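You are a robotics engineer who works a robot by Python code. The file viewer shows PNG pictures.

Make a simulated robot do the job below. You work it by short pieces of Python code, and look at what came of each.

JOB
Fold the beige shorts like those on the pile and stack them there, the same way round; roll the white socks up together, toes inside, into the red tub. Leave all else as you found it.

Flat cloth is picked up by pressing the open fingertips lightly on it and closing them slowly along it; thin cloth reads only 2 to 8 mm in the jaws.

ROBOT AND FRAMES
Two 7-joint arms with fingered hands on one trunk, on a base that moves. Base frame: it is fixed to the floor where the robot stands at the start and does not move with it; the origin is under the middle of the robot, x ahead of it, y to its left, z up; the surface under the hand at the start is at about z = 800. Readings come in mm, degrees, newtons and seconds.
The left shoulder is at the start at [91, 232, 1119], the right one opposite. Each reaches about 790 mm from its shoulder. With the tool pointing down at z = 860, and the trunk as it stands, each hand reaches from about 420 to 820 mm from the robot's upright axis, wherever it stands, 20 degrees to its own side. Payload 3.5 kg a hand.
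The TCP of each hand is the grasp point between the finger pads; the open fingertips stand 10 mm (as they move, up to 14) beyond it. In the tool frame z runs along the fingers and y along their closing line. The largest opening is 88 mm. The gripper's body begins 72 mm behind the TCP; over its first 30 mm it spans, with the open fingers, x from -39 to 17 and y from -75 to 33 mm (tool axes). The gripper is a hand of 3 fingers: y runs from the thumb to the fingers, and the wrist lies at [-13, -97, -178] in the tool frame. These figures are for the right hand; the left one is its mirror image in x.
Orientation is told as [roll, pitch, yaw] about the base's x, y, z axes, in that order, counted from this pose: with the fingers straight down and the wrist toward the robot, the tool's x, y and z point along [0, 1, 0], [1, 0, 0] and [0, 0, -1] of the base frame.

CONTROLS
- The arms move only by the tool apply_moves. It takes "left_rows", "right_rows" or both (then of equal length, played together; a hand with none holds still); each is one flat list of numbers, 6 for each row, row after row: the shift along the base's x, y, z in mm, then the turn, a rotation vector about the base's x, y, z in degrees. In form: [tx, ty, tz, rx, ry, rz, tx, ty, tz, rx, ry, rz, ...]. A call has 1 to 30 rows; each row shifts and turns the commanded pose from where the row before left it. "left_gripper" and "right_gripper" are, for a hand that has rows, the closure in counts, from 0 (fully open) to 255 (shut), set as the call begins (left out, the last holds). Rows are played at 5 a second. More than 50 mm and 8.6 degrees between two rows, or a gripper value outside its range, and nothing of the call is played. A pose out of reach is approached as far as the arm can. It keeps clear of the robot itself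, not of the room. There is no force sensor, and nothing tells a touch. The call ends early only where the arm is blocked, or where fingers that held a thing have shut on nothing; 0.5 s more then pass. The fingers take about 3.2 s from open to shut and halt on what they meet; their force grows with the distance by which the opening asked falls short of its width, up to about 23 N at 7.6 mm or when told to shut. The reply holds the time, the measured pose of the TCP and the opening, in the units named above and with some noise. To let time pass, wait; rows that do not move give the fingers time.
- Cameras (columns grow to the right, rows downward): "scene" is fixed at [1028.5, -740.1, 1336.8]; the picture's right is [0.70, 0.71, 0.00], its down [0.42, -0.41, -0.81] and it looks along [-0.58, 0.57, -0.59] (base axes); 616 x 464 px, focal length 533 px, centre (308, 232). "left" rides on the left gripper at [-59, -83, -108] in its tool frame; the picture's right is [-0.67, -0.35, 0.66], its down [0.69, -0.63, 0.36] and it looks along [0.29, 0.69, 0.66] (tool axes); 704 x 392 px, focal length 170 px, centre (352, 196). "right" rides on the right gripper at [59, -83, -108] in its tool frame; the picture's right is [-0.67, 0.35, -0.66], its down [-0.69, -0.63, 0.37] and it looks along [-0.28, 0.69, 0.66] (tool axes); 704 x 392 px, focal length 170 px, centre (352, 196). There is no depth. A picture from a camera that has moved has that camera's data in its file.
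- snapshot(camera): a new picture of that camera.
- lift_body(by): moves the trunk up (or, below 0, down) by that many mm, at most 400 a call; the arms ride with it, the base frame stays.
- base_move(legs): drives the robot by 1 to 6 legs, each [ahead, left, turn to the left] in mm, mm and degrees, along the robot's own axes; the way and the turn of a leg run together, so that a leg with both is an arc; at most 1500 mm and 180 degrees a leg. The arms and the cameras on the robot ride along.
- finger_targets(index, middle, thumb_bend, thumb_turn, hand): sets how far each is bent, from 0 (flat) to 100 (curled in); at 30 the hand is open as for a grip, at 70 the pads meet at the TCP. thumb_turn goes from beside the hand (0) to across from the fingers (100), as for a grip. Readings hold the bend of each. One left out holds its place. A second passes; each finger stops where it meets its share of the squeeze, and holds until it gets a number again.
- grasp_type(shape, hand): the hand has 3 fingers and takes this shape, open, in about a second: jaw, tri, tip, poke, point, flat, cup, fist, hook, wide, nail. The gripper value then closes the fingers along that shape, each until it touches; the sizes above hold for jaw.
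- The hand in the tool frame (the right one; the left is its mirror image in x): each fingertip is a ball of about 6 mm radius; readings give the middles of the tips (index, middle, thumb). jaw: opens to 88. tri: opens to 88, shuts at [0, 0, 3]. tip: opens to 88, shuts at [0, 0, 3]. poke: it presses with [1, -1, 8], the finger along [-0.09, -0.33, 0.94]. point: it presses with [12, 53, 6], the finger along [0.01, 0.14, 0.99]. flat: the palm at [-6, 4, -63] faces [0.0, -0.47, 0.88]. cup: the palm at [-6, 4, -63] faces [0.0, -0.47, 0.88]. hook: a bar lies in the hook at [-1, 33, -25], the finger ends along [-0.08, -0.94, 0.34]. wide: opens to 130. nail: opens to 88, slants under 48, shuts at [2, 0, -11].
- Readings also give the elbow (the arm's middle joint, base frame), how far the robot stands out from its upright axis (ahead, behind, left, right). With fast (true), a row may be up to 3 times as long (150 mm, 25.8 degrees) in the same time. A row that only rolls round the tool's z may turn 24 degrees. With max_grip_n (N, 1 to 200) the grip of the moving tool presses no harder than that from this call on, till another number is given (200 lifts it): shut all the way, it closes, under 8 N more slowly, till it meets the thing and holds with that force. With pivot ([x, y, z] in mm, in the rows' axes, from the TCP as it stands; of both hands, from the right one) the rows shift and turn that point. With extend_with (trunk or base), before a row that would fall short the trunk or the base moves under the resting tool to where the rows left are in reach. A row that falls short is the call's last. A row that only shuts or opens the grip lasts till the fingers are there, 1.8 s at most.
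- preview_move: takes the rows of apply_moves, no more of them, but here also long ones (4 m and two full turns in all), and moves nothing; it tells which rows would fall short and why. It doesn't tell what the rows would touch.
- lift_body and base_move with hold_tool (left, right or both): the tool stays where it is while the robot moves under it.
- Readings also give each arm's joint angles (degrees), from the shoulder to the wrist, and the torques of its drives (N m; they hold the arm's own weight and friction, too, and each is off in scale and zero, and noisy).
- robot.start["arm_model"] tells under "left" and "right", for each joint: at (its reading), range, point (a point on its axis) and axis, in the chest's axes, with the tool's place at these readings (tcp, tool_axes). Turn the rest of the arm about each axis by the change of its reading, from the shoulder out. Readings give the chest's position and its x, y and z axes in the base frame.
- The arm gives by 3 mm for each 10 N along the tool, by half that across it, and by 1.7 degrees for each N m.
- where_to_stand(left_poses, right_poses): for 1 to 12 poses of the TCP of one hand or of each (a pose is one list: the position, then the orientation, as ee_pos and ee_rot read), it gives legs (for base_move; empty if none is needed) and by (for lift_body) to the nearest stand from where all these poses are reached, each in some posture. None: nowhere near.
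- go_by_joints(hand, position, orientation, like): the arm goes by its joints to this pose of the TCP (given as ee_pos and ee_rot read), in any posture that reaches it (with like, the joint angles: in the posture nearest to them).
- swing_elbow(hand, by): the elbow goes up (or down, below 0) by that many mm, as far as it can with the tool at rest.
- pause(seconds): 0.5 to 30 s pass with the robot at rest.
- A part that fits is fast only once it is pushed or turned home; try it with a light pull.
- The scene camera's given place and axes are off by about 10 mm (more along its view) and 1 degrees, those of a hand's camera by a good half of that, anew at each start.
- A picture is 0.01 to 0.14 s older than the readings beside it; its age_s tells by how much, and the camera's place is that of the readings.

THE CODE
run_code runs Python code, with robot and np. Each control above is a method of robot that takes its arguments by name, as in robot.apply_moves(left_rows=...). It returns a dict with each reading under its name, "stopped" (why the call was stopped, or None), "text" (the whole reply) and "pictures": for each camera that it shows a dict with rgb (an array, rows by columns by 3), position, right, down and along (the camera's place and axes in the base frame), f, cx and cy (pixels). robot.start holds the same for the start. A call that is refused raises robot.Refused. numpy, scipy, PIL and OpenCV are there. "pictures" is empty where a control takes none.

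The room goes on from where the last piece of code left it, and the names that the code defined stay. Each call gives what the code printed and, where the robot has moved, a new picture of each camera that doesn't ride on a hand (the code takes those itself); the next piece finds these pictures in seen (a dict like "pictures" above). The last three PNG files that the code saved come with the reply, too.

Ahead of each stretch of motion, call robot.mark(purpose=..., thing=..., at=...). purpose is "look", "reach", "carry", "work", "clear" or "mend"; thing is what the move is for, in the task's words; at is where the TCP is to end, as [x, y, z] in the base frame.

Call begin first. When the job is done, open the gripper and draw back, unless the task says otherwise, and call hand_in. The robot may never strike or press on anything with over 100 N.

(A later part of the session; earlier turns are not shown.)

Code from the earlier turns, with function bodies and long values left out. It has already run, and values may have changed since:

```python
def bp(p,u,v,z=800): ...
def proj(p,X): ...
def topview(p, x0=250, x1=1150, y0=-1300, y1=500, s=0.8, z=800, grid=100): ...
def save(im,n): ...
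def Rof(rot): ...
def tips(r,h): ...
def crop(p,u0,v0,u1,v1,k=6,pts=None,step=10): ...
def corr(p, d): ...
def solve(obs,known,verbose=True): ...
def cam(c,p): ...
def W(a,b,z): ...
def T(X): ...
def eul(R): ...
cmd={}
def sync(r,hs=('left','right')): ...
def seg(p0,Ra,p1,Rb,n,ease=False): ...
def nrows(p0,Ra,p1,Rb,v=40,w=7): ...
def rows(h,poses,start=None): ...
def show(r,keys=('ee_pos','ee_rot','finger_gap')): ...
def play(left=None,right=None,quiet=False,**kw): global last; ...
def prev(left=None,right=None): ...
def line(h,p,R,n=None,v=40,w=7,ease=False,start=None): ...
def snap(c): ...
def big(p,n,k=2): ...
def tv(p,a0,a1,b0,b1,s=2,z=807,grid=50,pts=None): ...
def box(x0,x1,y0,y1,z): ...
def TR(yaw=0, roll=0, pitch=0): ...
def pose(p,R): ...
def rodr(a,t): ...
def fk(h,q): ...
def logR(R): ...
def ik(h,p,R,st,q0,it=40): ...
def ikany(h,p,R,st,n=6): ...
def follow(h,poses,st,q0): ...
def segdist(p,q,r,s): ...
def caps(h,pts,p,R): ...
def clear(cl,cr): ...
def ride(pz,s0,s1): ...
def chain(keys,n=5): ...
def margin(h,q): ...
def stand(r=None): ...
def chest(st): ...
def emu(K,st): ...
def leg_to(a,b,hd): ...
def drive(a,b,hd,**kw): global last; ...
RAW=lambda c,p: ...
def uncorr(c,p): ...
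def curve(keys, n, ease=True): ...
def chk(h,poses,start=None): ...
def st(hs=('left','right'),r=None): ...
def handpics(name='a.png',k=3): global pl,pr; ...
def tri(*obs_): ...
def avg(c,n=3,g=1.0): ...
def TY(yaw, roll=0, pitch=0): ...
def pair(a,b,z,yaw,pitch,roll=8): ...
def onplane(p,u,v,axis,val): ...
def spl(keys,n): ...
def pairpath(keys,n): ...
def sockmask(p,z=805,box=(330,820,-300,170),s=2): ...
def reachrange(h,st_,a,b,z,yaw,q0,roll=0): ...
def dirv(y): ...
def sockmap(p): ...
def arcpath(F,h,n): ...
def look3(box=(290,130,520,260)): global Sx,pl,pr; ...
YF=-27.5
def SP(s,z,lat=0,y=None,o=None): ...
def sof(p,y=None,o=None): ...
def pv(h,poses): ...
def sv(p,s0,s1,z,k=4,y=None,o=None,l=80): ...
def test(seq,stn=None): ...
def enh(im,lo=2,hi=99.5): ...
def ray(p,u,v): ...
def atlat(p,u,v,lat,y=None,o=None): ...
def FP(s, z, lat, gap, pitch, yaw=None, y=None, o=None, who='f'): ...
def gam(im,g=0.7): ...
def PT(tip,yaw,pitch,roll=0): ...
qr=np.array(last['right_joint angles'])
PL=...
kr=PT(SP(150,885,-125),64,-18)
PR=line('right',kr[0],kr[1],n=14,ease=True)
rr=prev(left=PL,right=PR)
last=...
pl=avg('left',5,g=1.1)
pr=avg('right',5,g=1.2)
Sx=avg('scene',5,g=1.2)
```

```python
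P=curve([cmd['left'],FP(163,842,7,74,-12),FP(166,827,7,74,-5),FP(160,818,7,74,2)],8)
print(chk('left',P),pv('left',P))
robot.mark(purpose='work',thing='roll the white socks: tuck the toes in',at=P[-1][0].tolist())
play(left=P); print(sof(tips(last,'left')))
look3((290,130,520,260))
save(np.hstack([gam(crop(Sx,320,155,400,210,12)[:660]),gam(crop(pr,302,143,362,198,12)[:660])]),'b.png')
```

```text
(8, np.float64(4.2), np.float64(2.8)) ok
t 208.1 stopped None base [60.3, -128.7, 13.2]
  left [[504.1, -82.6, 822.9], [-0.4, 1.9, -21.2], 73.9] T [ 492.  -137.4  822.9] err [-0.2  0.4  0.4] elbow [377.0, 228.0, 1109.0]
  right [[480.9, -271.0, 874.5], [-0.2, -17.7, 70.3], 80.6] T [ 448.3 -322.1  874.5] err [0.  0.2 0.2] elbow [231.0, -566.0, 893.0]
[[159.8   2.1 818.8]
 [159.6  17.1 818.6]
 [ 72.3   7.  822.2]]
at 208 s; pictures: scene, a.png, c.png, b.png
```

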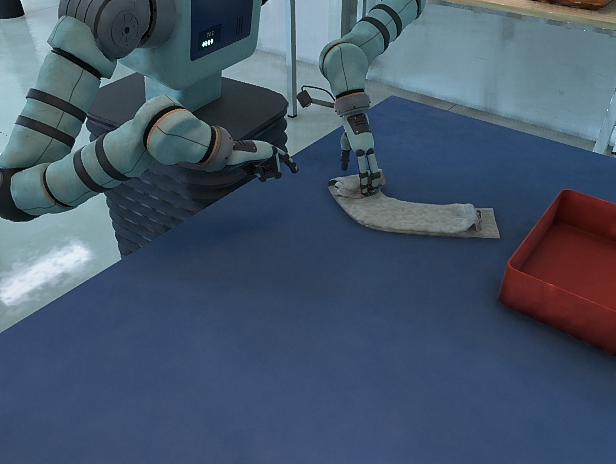

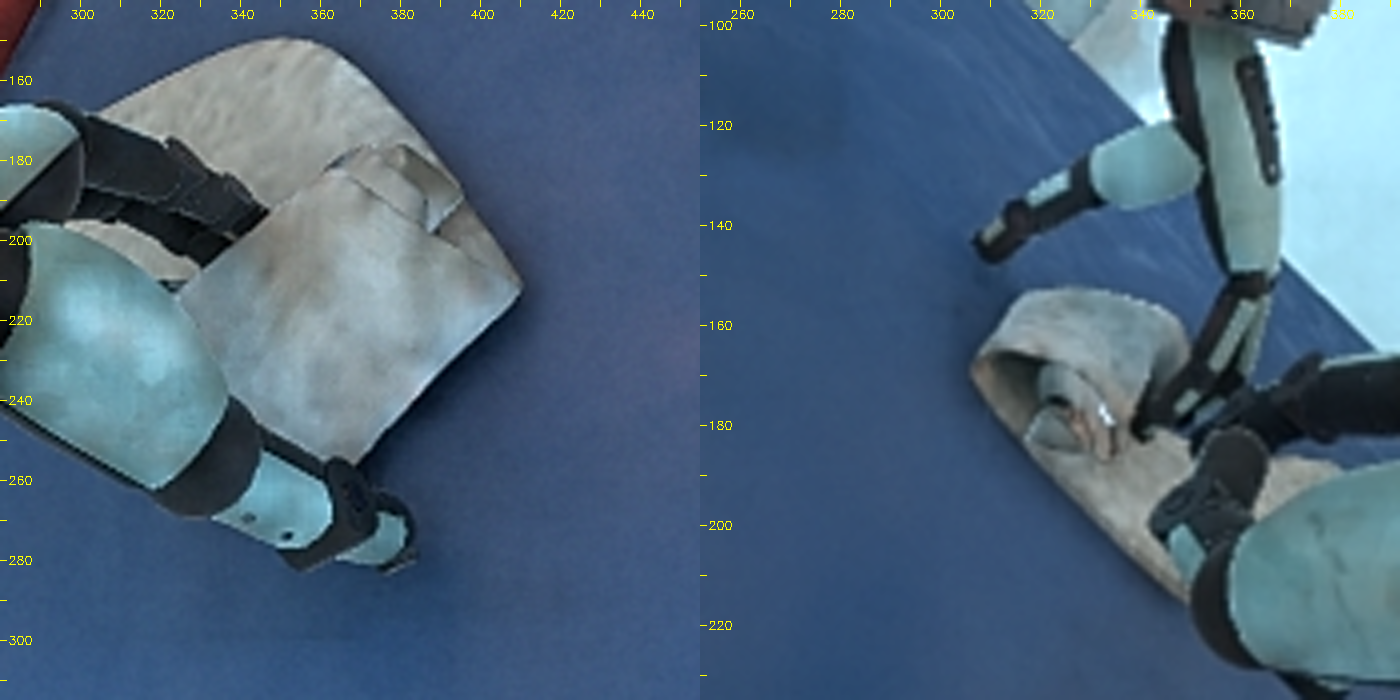

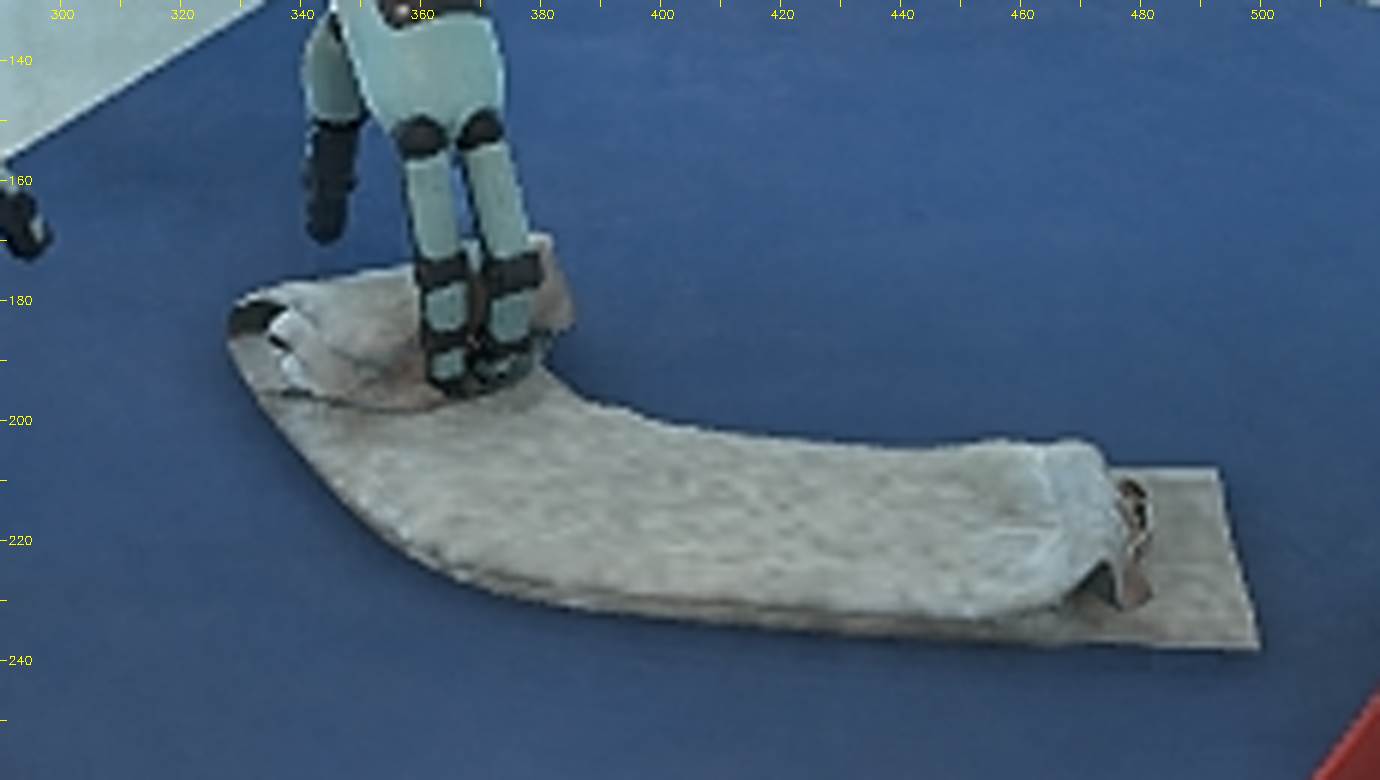

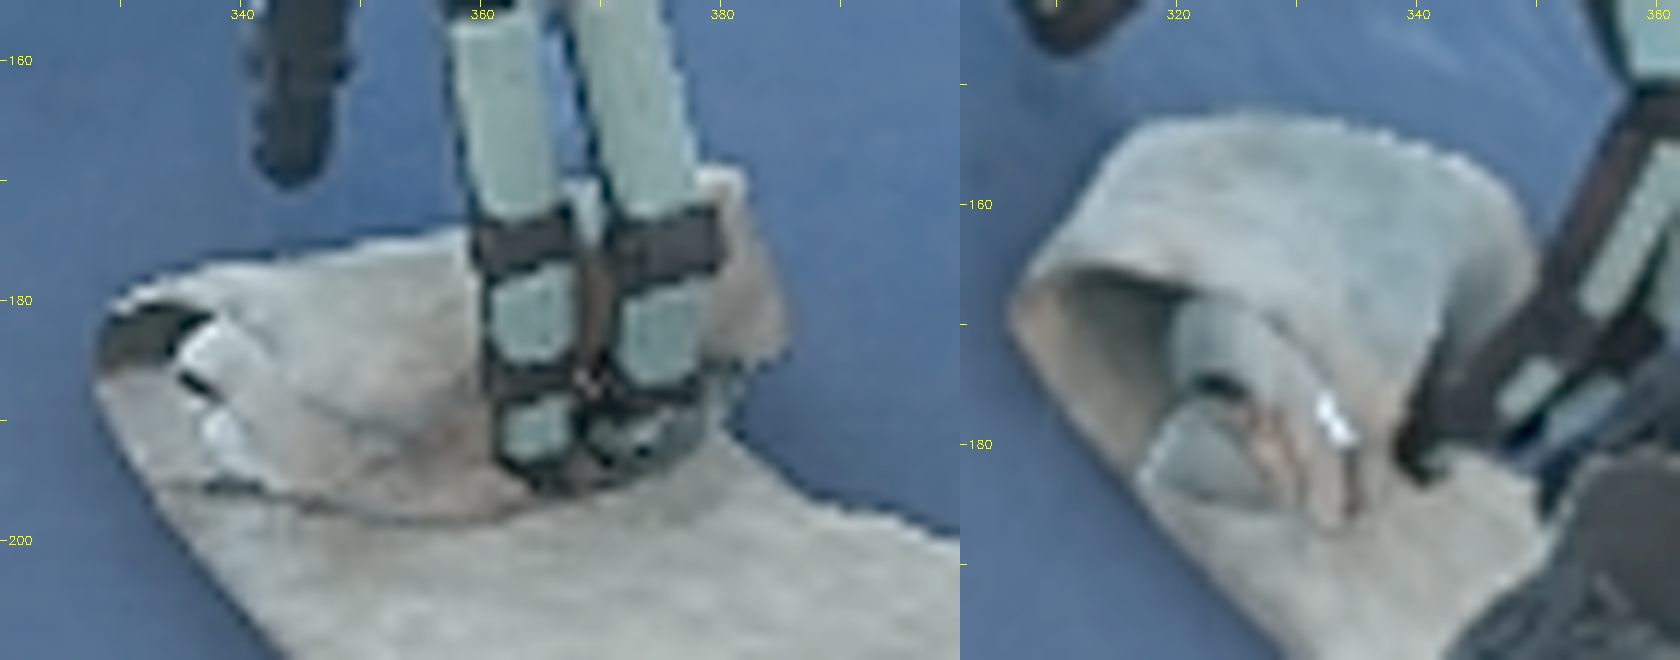

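```python
P=line('left',SP(120,821,6),TY(YF,0,0),n=14)
play(left=P,left_gripper=255); print(sof(tips(last,'left')))
look3((290,130,520,260))
save(np.hstack([gam(crop(Sx,315,145,395,200,12)[:660]),gam(crop(pr,295,135,355,190,12)[:660])]),'b.png')
```

```text
t 211.3 stopped None base [60.3, -128.7, 13.2]
  left [[507.0, -84.6, 821.5], [-0.2, -0.1, -21.2], 0.0] T [ 494.7 -139.7  821.5] err [0.4 0.4 0.5] elbow [376.0, 229.0, 1103.0]
  right [[480.9, -271.1, 874.5], [-0.2, -17.7, 70.3], 80.6] T [ 448.2 -322.2  874.5] err [0.  0.1 0.2] elbow [231.0, -566.0, 893.0]
[[122.6   2.1 818.2]
 [123.9  15.1 817.6]
 [105.3   7.  817.1]]
at 211 s; pictures: scene, a.png, c.png, b.png
```

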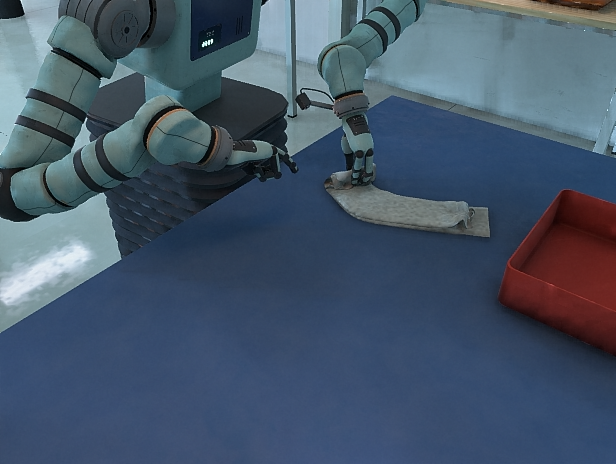

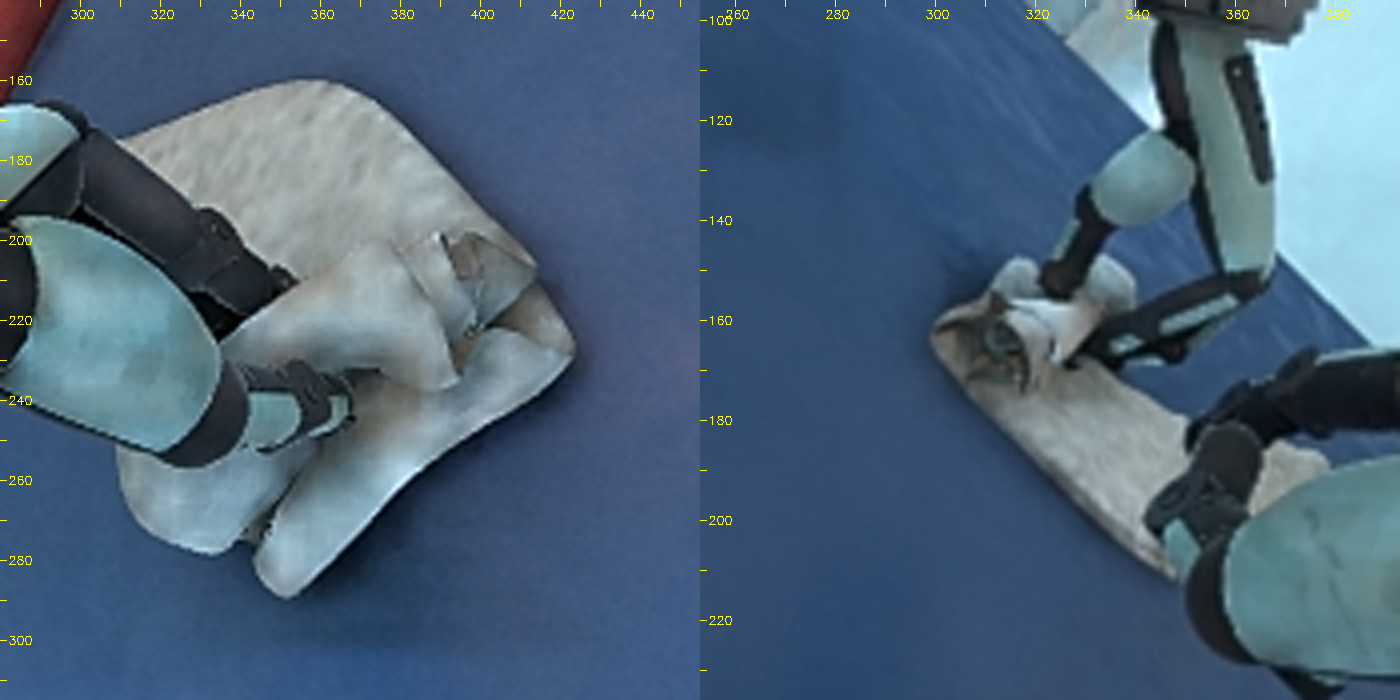

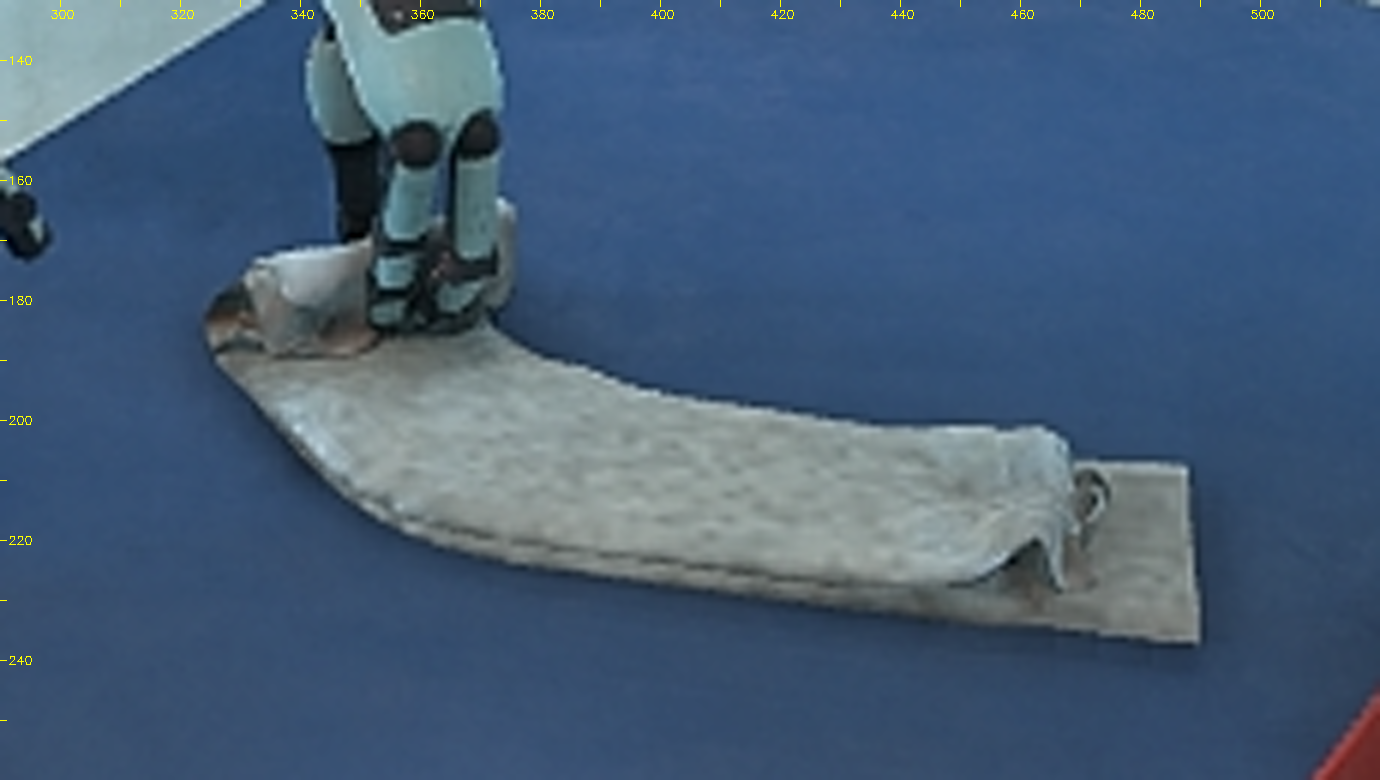

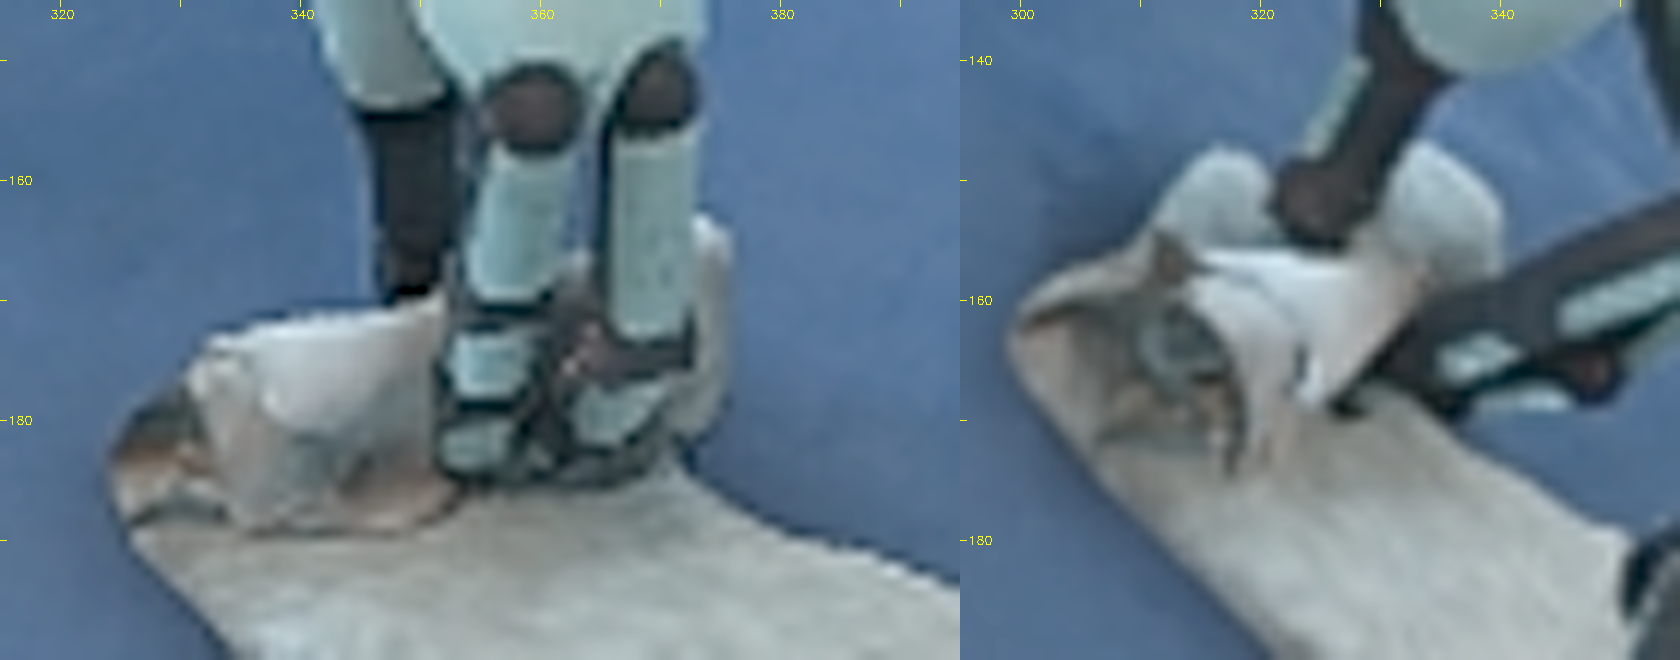

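```python
k=[cmd['left'],(SP(120,843,6),TY(YF,0,16)),(SP(132,847,5),TY(YF,0,42)),(SP(138,832,5),TY(YF,0,54))]
P=curve(k,11)
print(chk('left',P),pv('left',P))
robot.mark(purpose='work',thing='roll the white socks',at=P[-1][0].tolist())
play(left=P); print(sof(tips(last,'left')))
look3((290,130,520,260))
save(np.hstack([gam(crop(Sx,315,150,395,205,12)[:660]),gam(crop(pr,300,140,360,195,12)[:660])]),'b.png')
```

```text
(11, np.float64(4.4), np.float64(6.8)) ok
t 214.1 stopped None base [60.3, -128.7, 13.2]
  left [[523.6, -92.8, 831.9], [-0.5, 54.0, -21.2], 0.0] T [ 510.3 -149.7  831.9] err [ 0.6 -0.3 -0.1] elbow [392.0, 68.0, 1090.0]
  right [[481.0, -271.4, 874.5], [-0.2, -17.7, 70.3], 80.6] T [ 448.3 -322.5  874.5] err [ 0.1 -0.2  0.2] elbow [231.0, -566.0, 893.0]
[[137.4  -0.6 827.4]
 [136.2  14.5 829.4]
 [127.    4.6 840.5]]
at 215 s; pictures: scene, a.png, c.png, b.png
```

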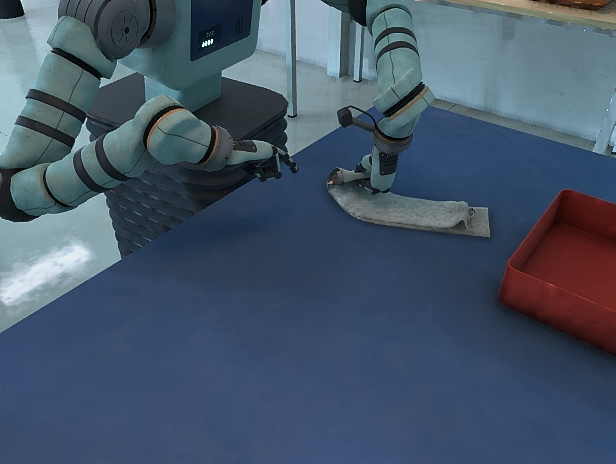

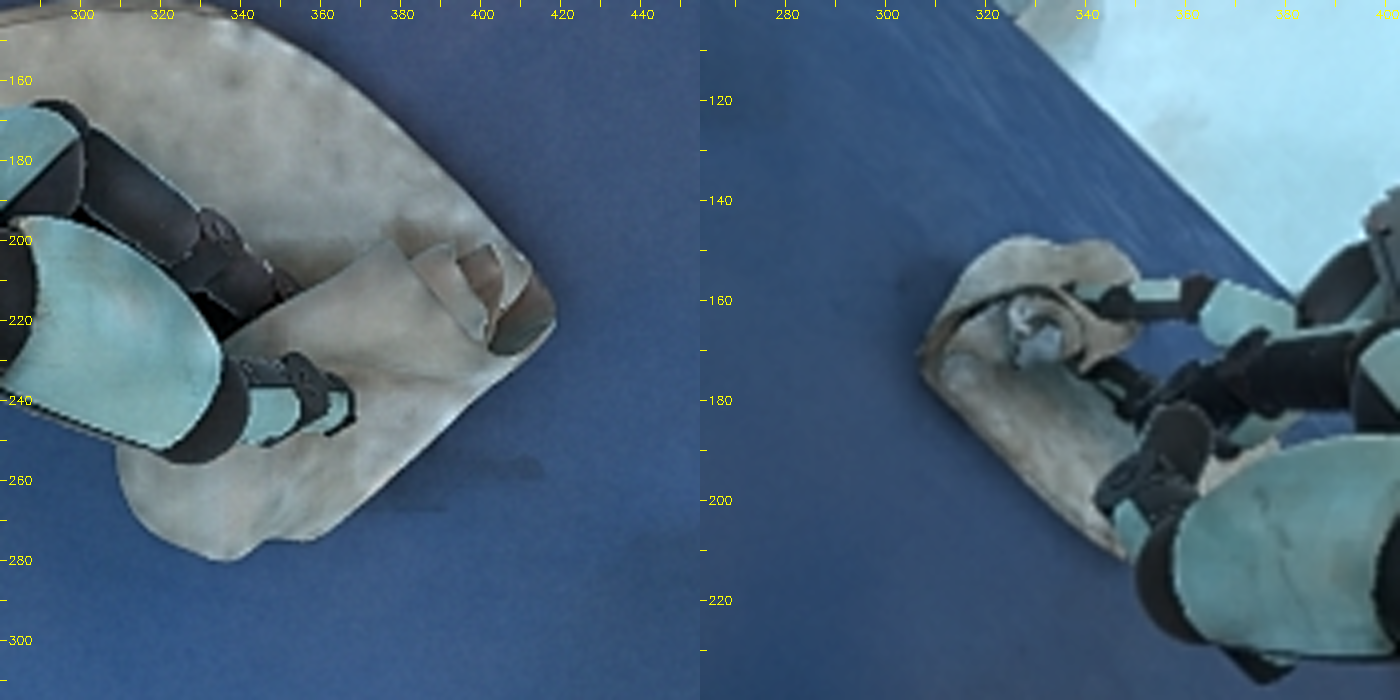

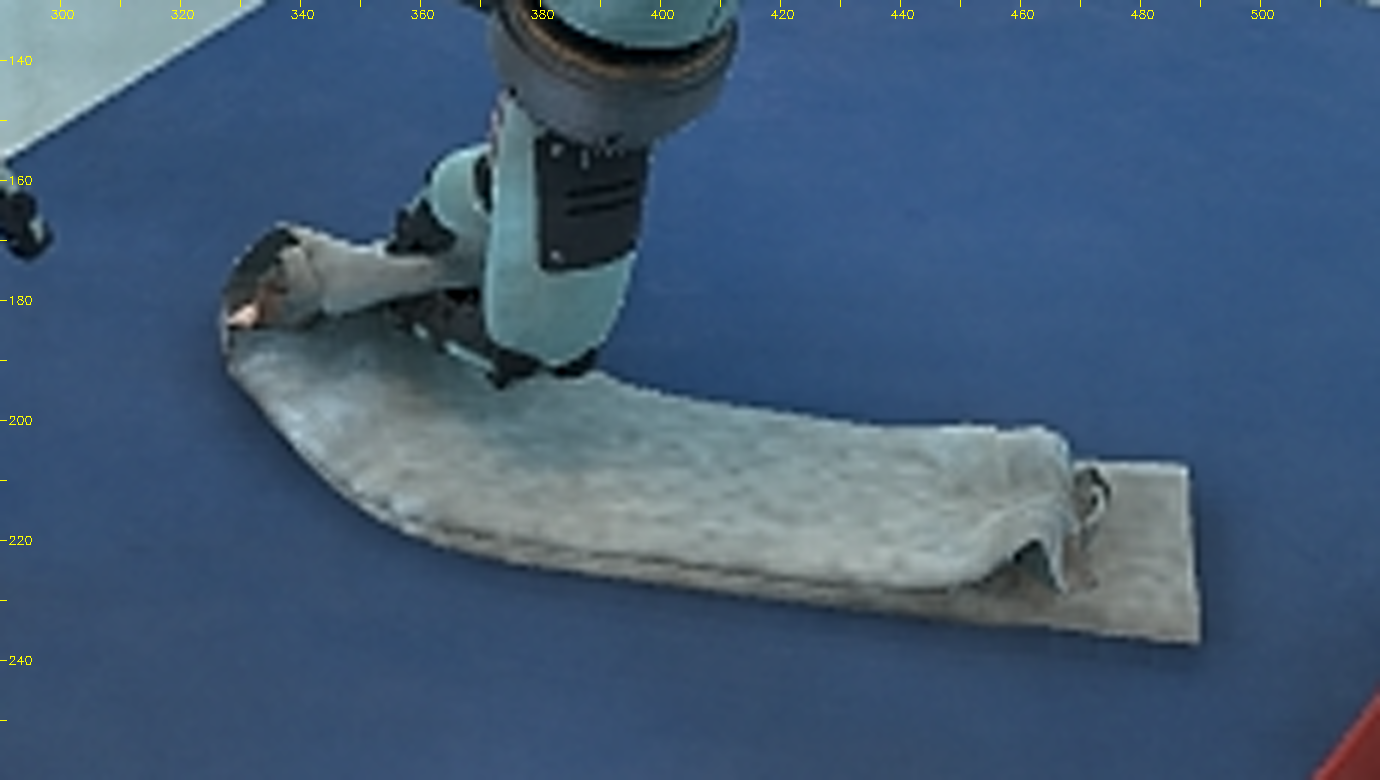

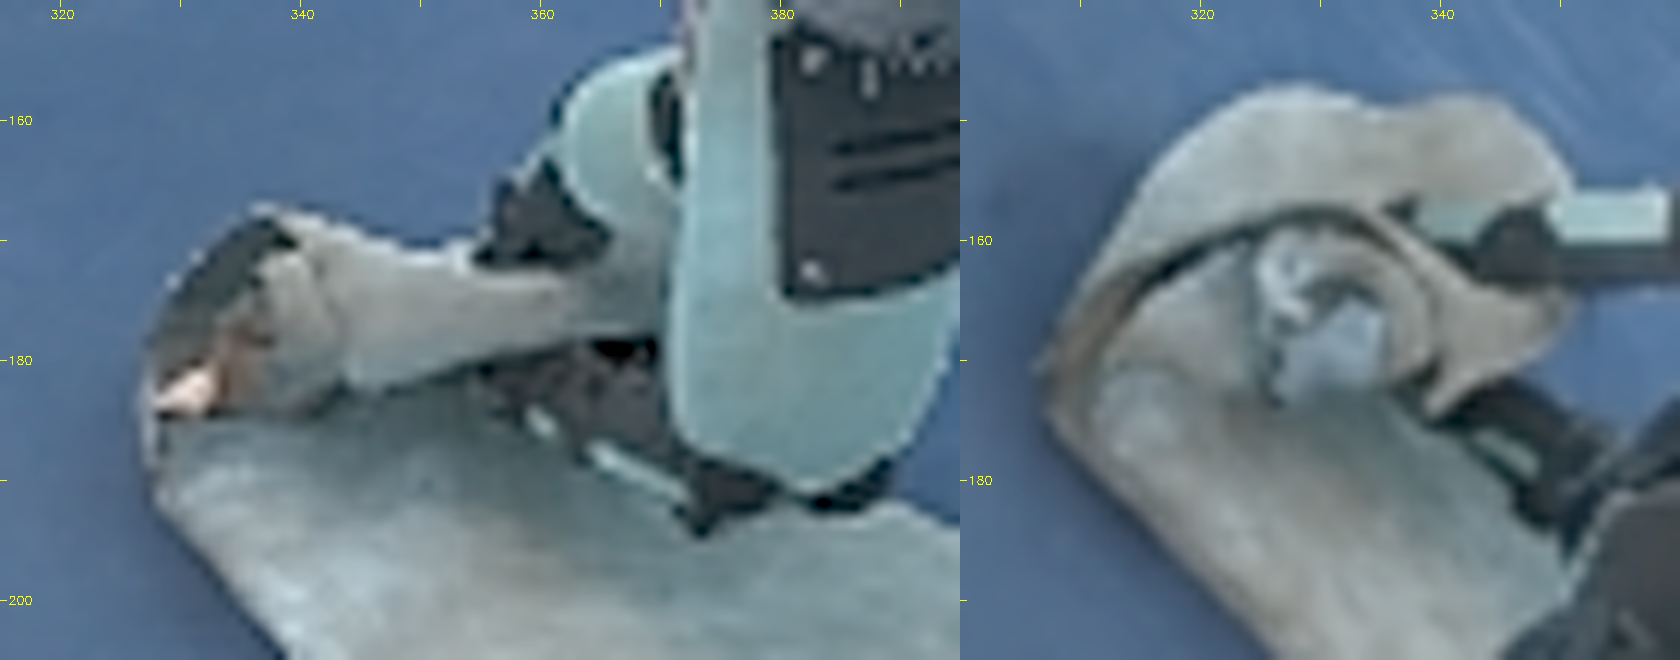

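```python
save(np.hstack([sv(pl,70,230,845,5,l=70),sv(pl,70,230,830,5,l=70)]),'a.png')
for a in [((pl,377,200),(pr,339,175)),((pl,405,228),(pr,327,157.5)),((pl,419,221),(pr,308,172)),((pl,402,201),(pr,327,174))]:
    x=tri(*a); print(sof(W(*x[0])), x[1])
def PT(tip,yaw,pitch,roll=0):
    R=TY(yaw,roll,pitch); return np.asarray(tip)-R@np.array([12,52.4,0.]),R
for lat in (-22,-28):
  for yaw,pitch in [(64,-18),(64,-26)]:
    k1=PT(SP(134,868,lat-12),yaw,pitch); k2=PT(SP(134,830,lat),yaw,pitch)
    P=curve([cmd['right'],PT(SP(134,880,lat-10),yaw,pitch),k2],8)
    print(lat,yaw,pitch,pv('right',P))
```

```text
[146.6 -31.  841. ] [[-0.2, -0.3], [-0.1, -0.1]]
[113.1 -30.5 845.6] [[0.6, 1.1], [0.1, 0.6]]
[101.9 -41.9 813. ] [[-3.7, -7.4], [-0.9, -4.8]]
[129.8 -44.1 832.9] [[-0.8, -1.5], [-0.3, -0.8]]
-22 64 -18 ok
-22 64 -26 ok
-28 64 -18 ok
-28 64 -26 ok
at 215 s; pictures: scene, a.png
```

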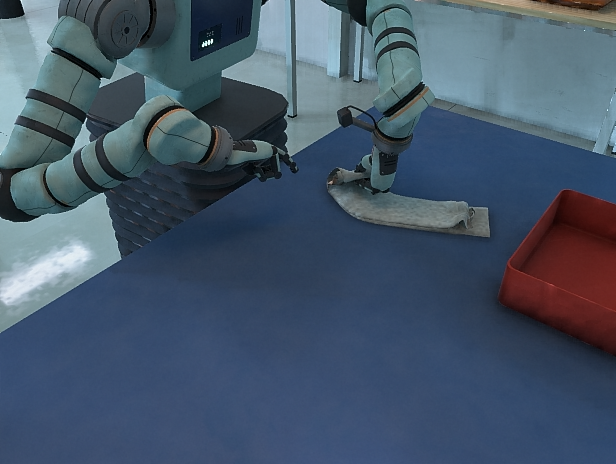

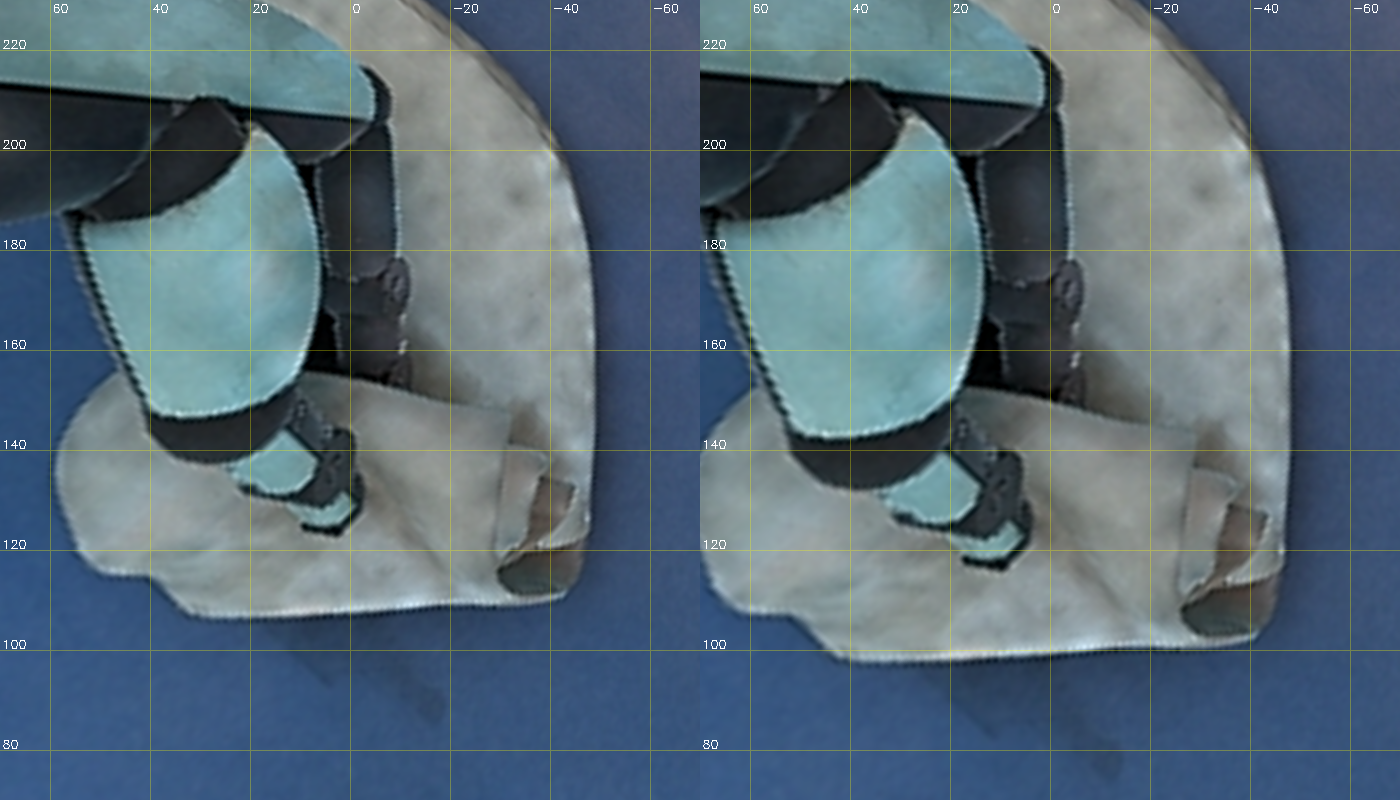

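```python
PR=curve([cmd['right'],PT(SP(140,888,-40),64,-20),PT(SP(133,872,-24),64,-20),PT(SP(134,829,-24),64,-20)],11)
PL=line('left',SP(141,830,1),TY(YF,0,51),n=11,ease=True)
print(chk('right',PR))
rr=prev(left=PL,right=PR)
if 'every row is in reach' in rr['text']:
    robot.mark(purpose='work',thing='hold the roll of white socks down',at=PR[-1][0].tolist())
    play(left=PL,right=PR); print(sof(tips(last,'left')),sof(tips(last,'right')))
    look3((290,130,520,260))
```

```text
(11, np.float64(18.2), np.float64(0.4))
every row is in reach
left fingertips at the last pose, as now bent (base frame): [[522.0, -101.0, 827.0], [526.0, -86.0, 827.0], [514.0, -92.0, 839.0]]
right fingertips at the last pose, as now bent (base frame): [[509.0, -118.0, 829.0], [504.0, -192.0, 854.0], [495.0, -148.0, 842.0]]
t 217.2 stopped None base [60.3, -128.7, 13.2]
  left [[525.1, -95.8, 829.5], [0.1, 50.8, -20.9], 0.0] T [ 511.4 -152.8  829.5] err [ 0.7  1.5 -0.5] elbow [394.0, 78.0, 1095.0]
  right [[503.5, -168.5, 812.8], [0.0, -20.5, 70.5], 0.0] T [ 482.  -222.7  812.8] err [-0.  -0.1  1.7] elbow [255.0, -482.0, 836.0]
[[139.4  -2.8 825.1]
 [138.9  12.2 826.9]
 [129.8   1.4 837.6]] [[134.2 -22.9 833.2]
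 [156.2 -94.9 856.6]
 [132.3 -57.1 843.4]]
at 217 s; pictures: scene, a.png, c.png
```

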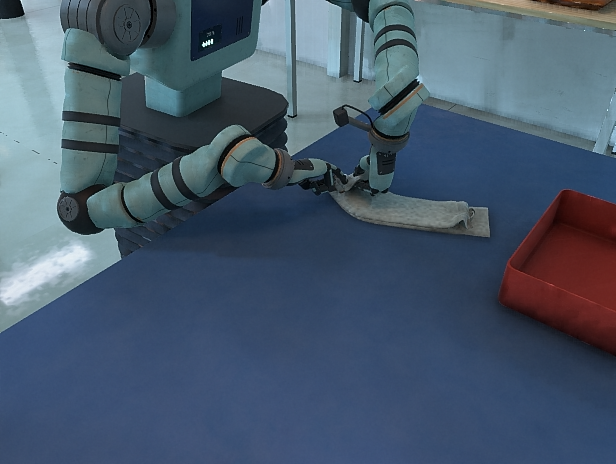

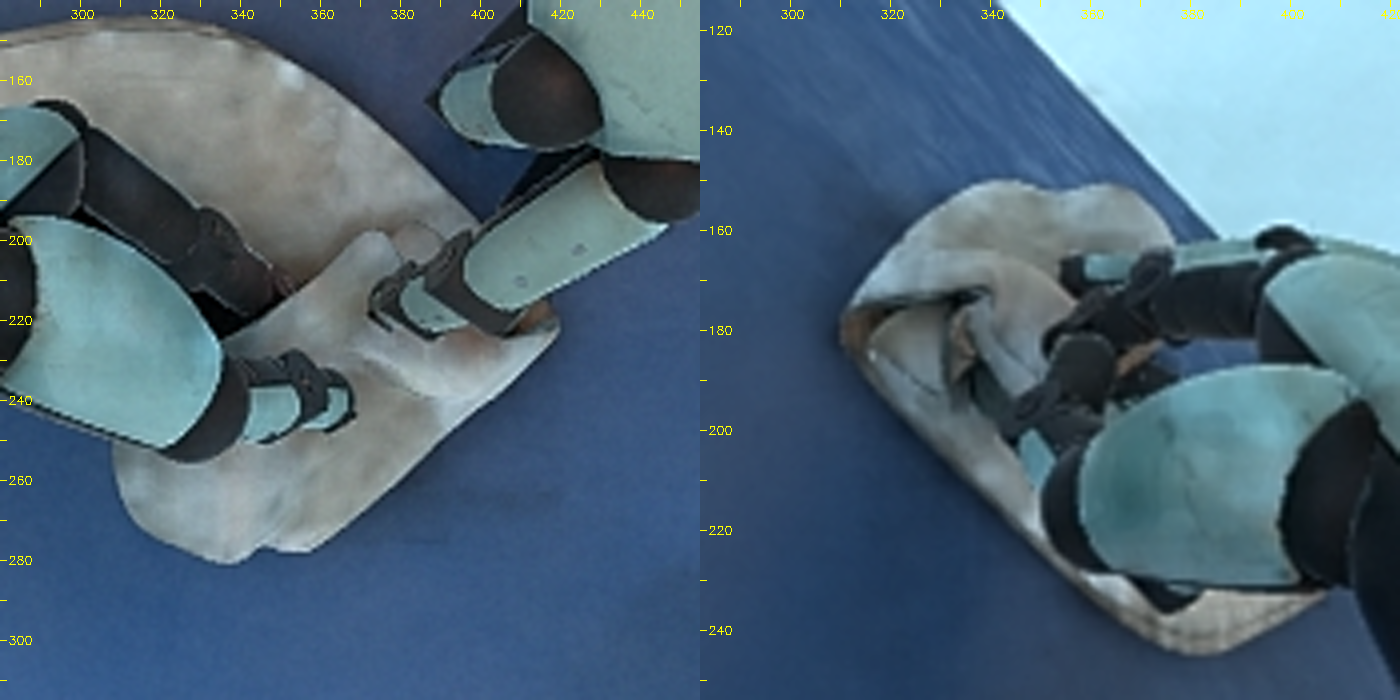

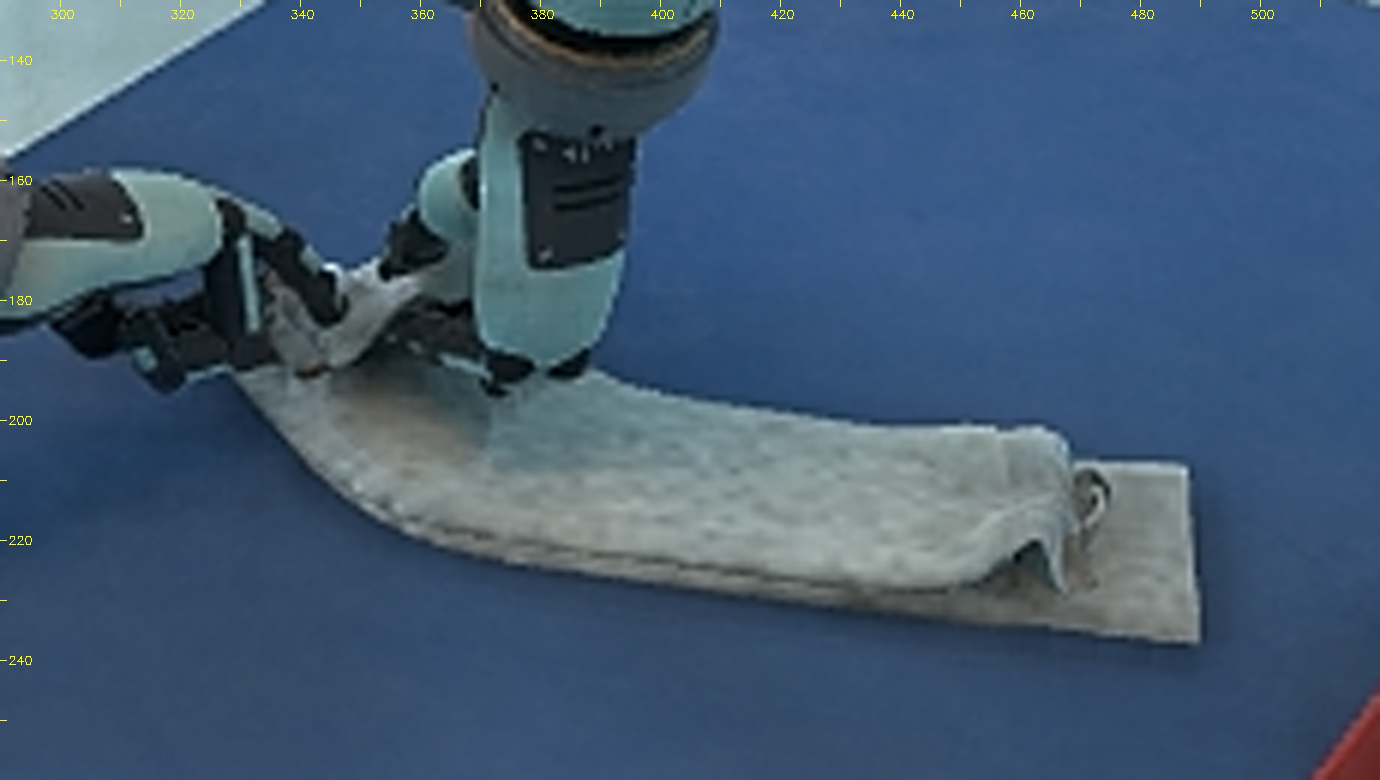

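```python
e=FP(140,823,6,38,51)
P1=line('left',e[0],e[1],n=7)
e2=FP(143,822.5,42,38,50)
P2=line('left',e2[0],e2[1],n=3,start=e)
P3=curve([e2,FP(162,823,66,40,46),FP(190,880,40,60,16),FP(172,890,10,74,-4),FP(168,864,8,74,-6)],14)
print(chk('left',P1+P2+P3),pv('left',P1+P2+P3))
if pv('left',P1+P2+P3)=='ok':
    robot.mark(purpose='work',thing='roll the white socks: grip anew for the next turn',at=P3[-1][0].tolist())
    r=play(left=P1+P2,left_gripper=145,quiet=True)
    pa=snap('left'); pb=snap('right')
    if not r['stopped']: play(left=P3,left_gripper=40)
    print(sof(tips(last,'left')),sof(tips(last,'right')))
    look3((290,130,520,260))
```

```text
(24, np.float64(12.0), np.float64(7.0)) ok
t 222.8 stopped None base [60.3, -128.7, 13.2]
  left [[511.8, -83.6, 862.7], [-0.4, -6.0, -21.2], 73.9] T [ 499.5 -139.3  862.7] err [-0.1  1.3  0.2] elbow [371.0, 243.0, 1118.0]
  right [[503.8, -168.1, 811.5], [-0.1, -20.1, 70.4], 80.6] T [ 482.3 -222.4  811.5] err [0.3 0.3 0.4] elbow [256.0, -482.0, 836.0]
[[167.7   3.9 863.1]
 [167.2  19.7 863.8]
 [ 80.8   9.2 856.6]] [[133.8 -22.7 830.1]
 [156.2 -94.1 855.5]
 [132.4 -56.3 841.9]]
at 223 s; pictures: scene, a.png, c.png
```

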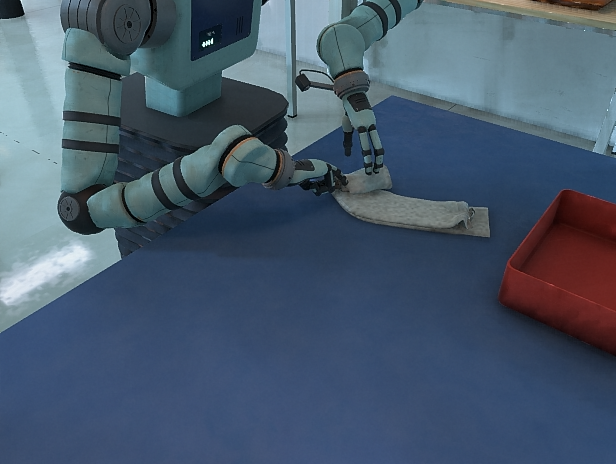

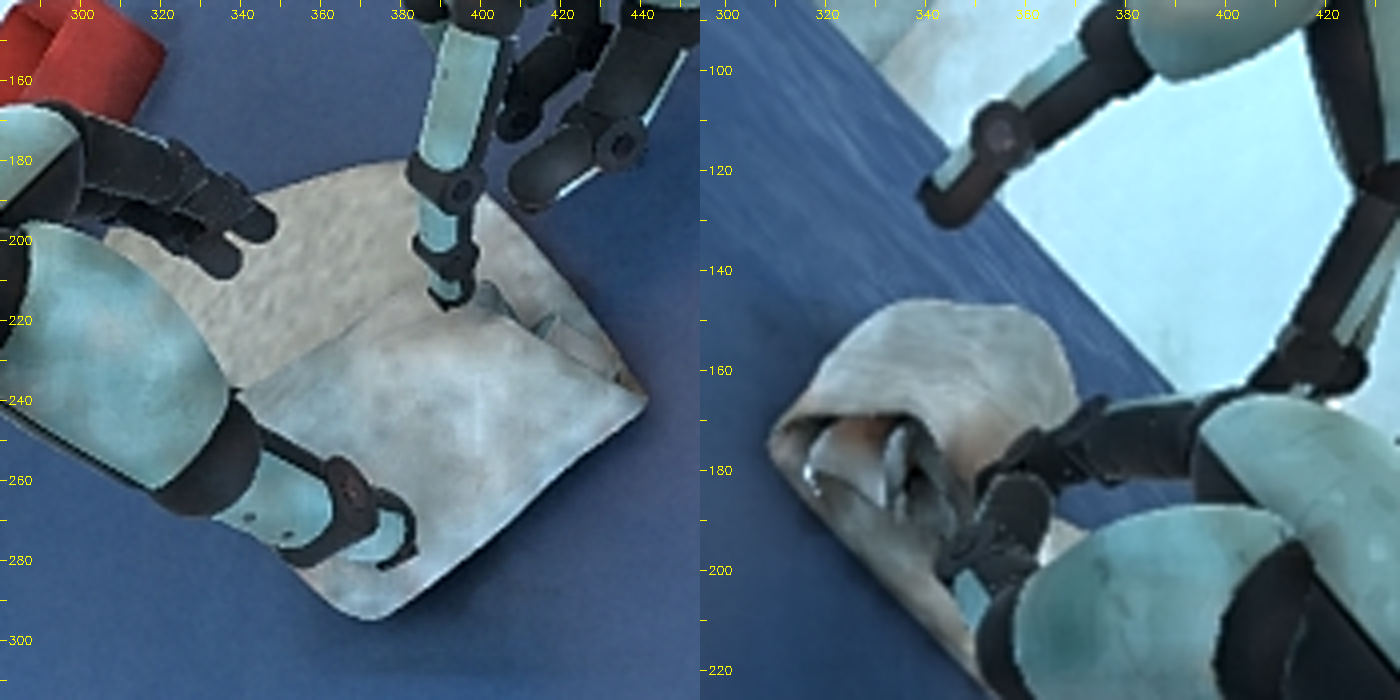

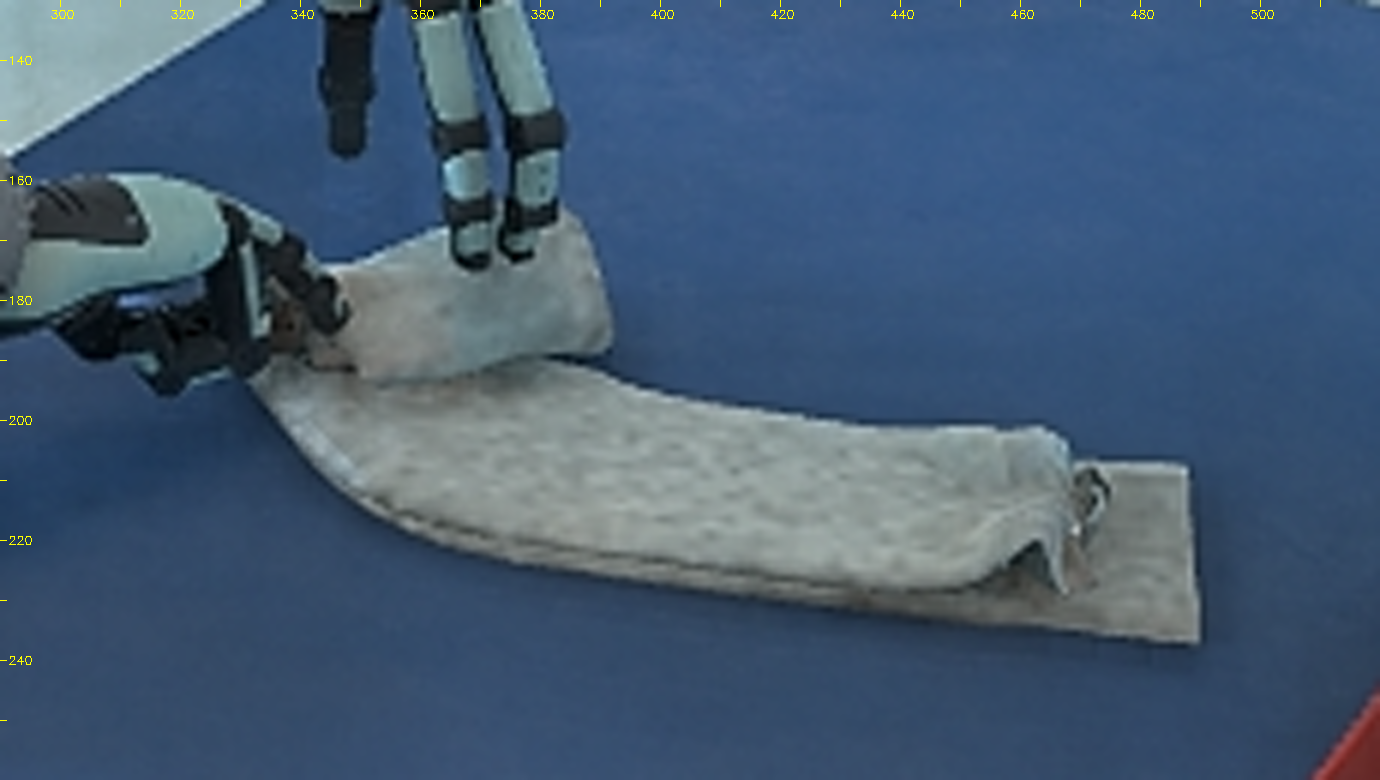

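```python
pl=avg('left',5,g=1.1); pr=avg('right',5,g=1.2); Sx=avg('scene',5,g=1.2)
save(np.hstack([gam(crop(Sx,325,155,405,210,12)[:660],.85),gam(crop(pr,303,140,378,205,10)[:660],.85).repeat(1,0)]) if False else gam(crop(Sx,325,155,405,210,14),.85),'a.png')
save(np.hstack([sv(pl,70,250,828,4),sv(pl,70,250,808,4)]),'b.png')
save(np.hstack([crop(pa,300,150,450,300,5),crop(pb,300,130,400,230,7.5)]) if False else gam(crop(pr,303,140,378,205,12),.85),'c.png')
print('left lat 52',[atlat(pr,u,v,52).tolist() for u,v in [(322,155),(330,147),(345,146),(358,147),(366,154),(370,166)]])
print('front low',[sof(bp(Sx,u,v,812)).tolist() for u,v in [(350,193),(362,193),(378,189),(391,188)]])
```

```text
left lat 52 [[88.1, 52.0, 794.9], [87.8, 52.0, 812.6], [101.2, 52.0, 830.4], [114.4, 52.0, 843.8], [129.4, 52.0, 846.1], [146.9, 52.0, 839.3]]
front low [[142.6, -16.7, 812.0], [151.6, 3.1, 812.0], [151.9, 36.3, 812.0], [158.8, 59.7, 812.0]]
at 223 s; pictures: a.png, b.png, c.png
```

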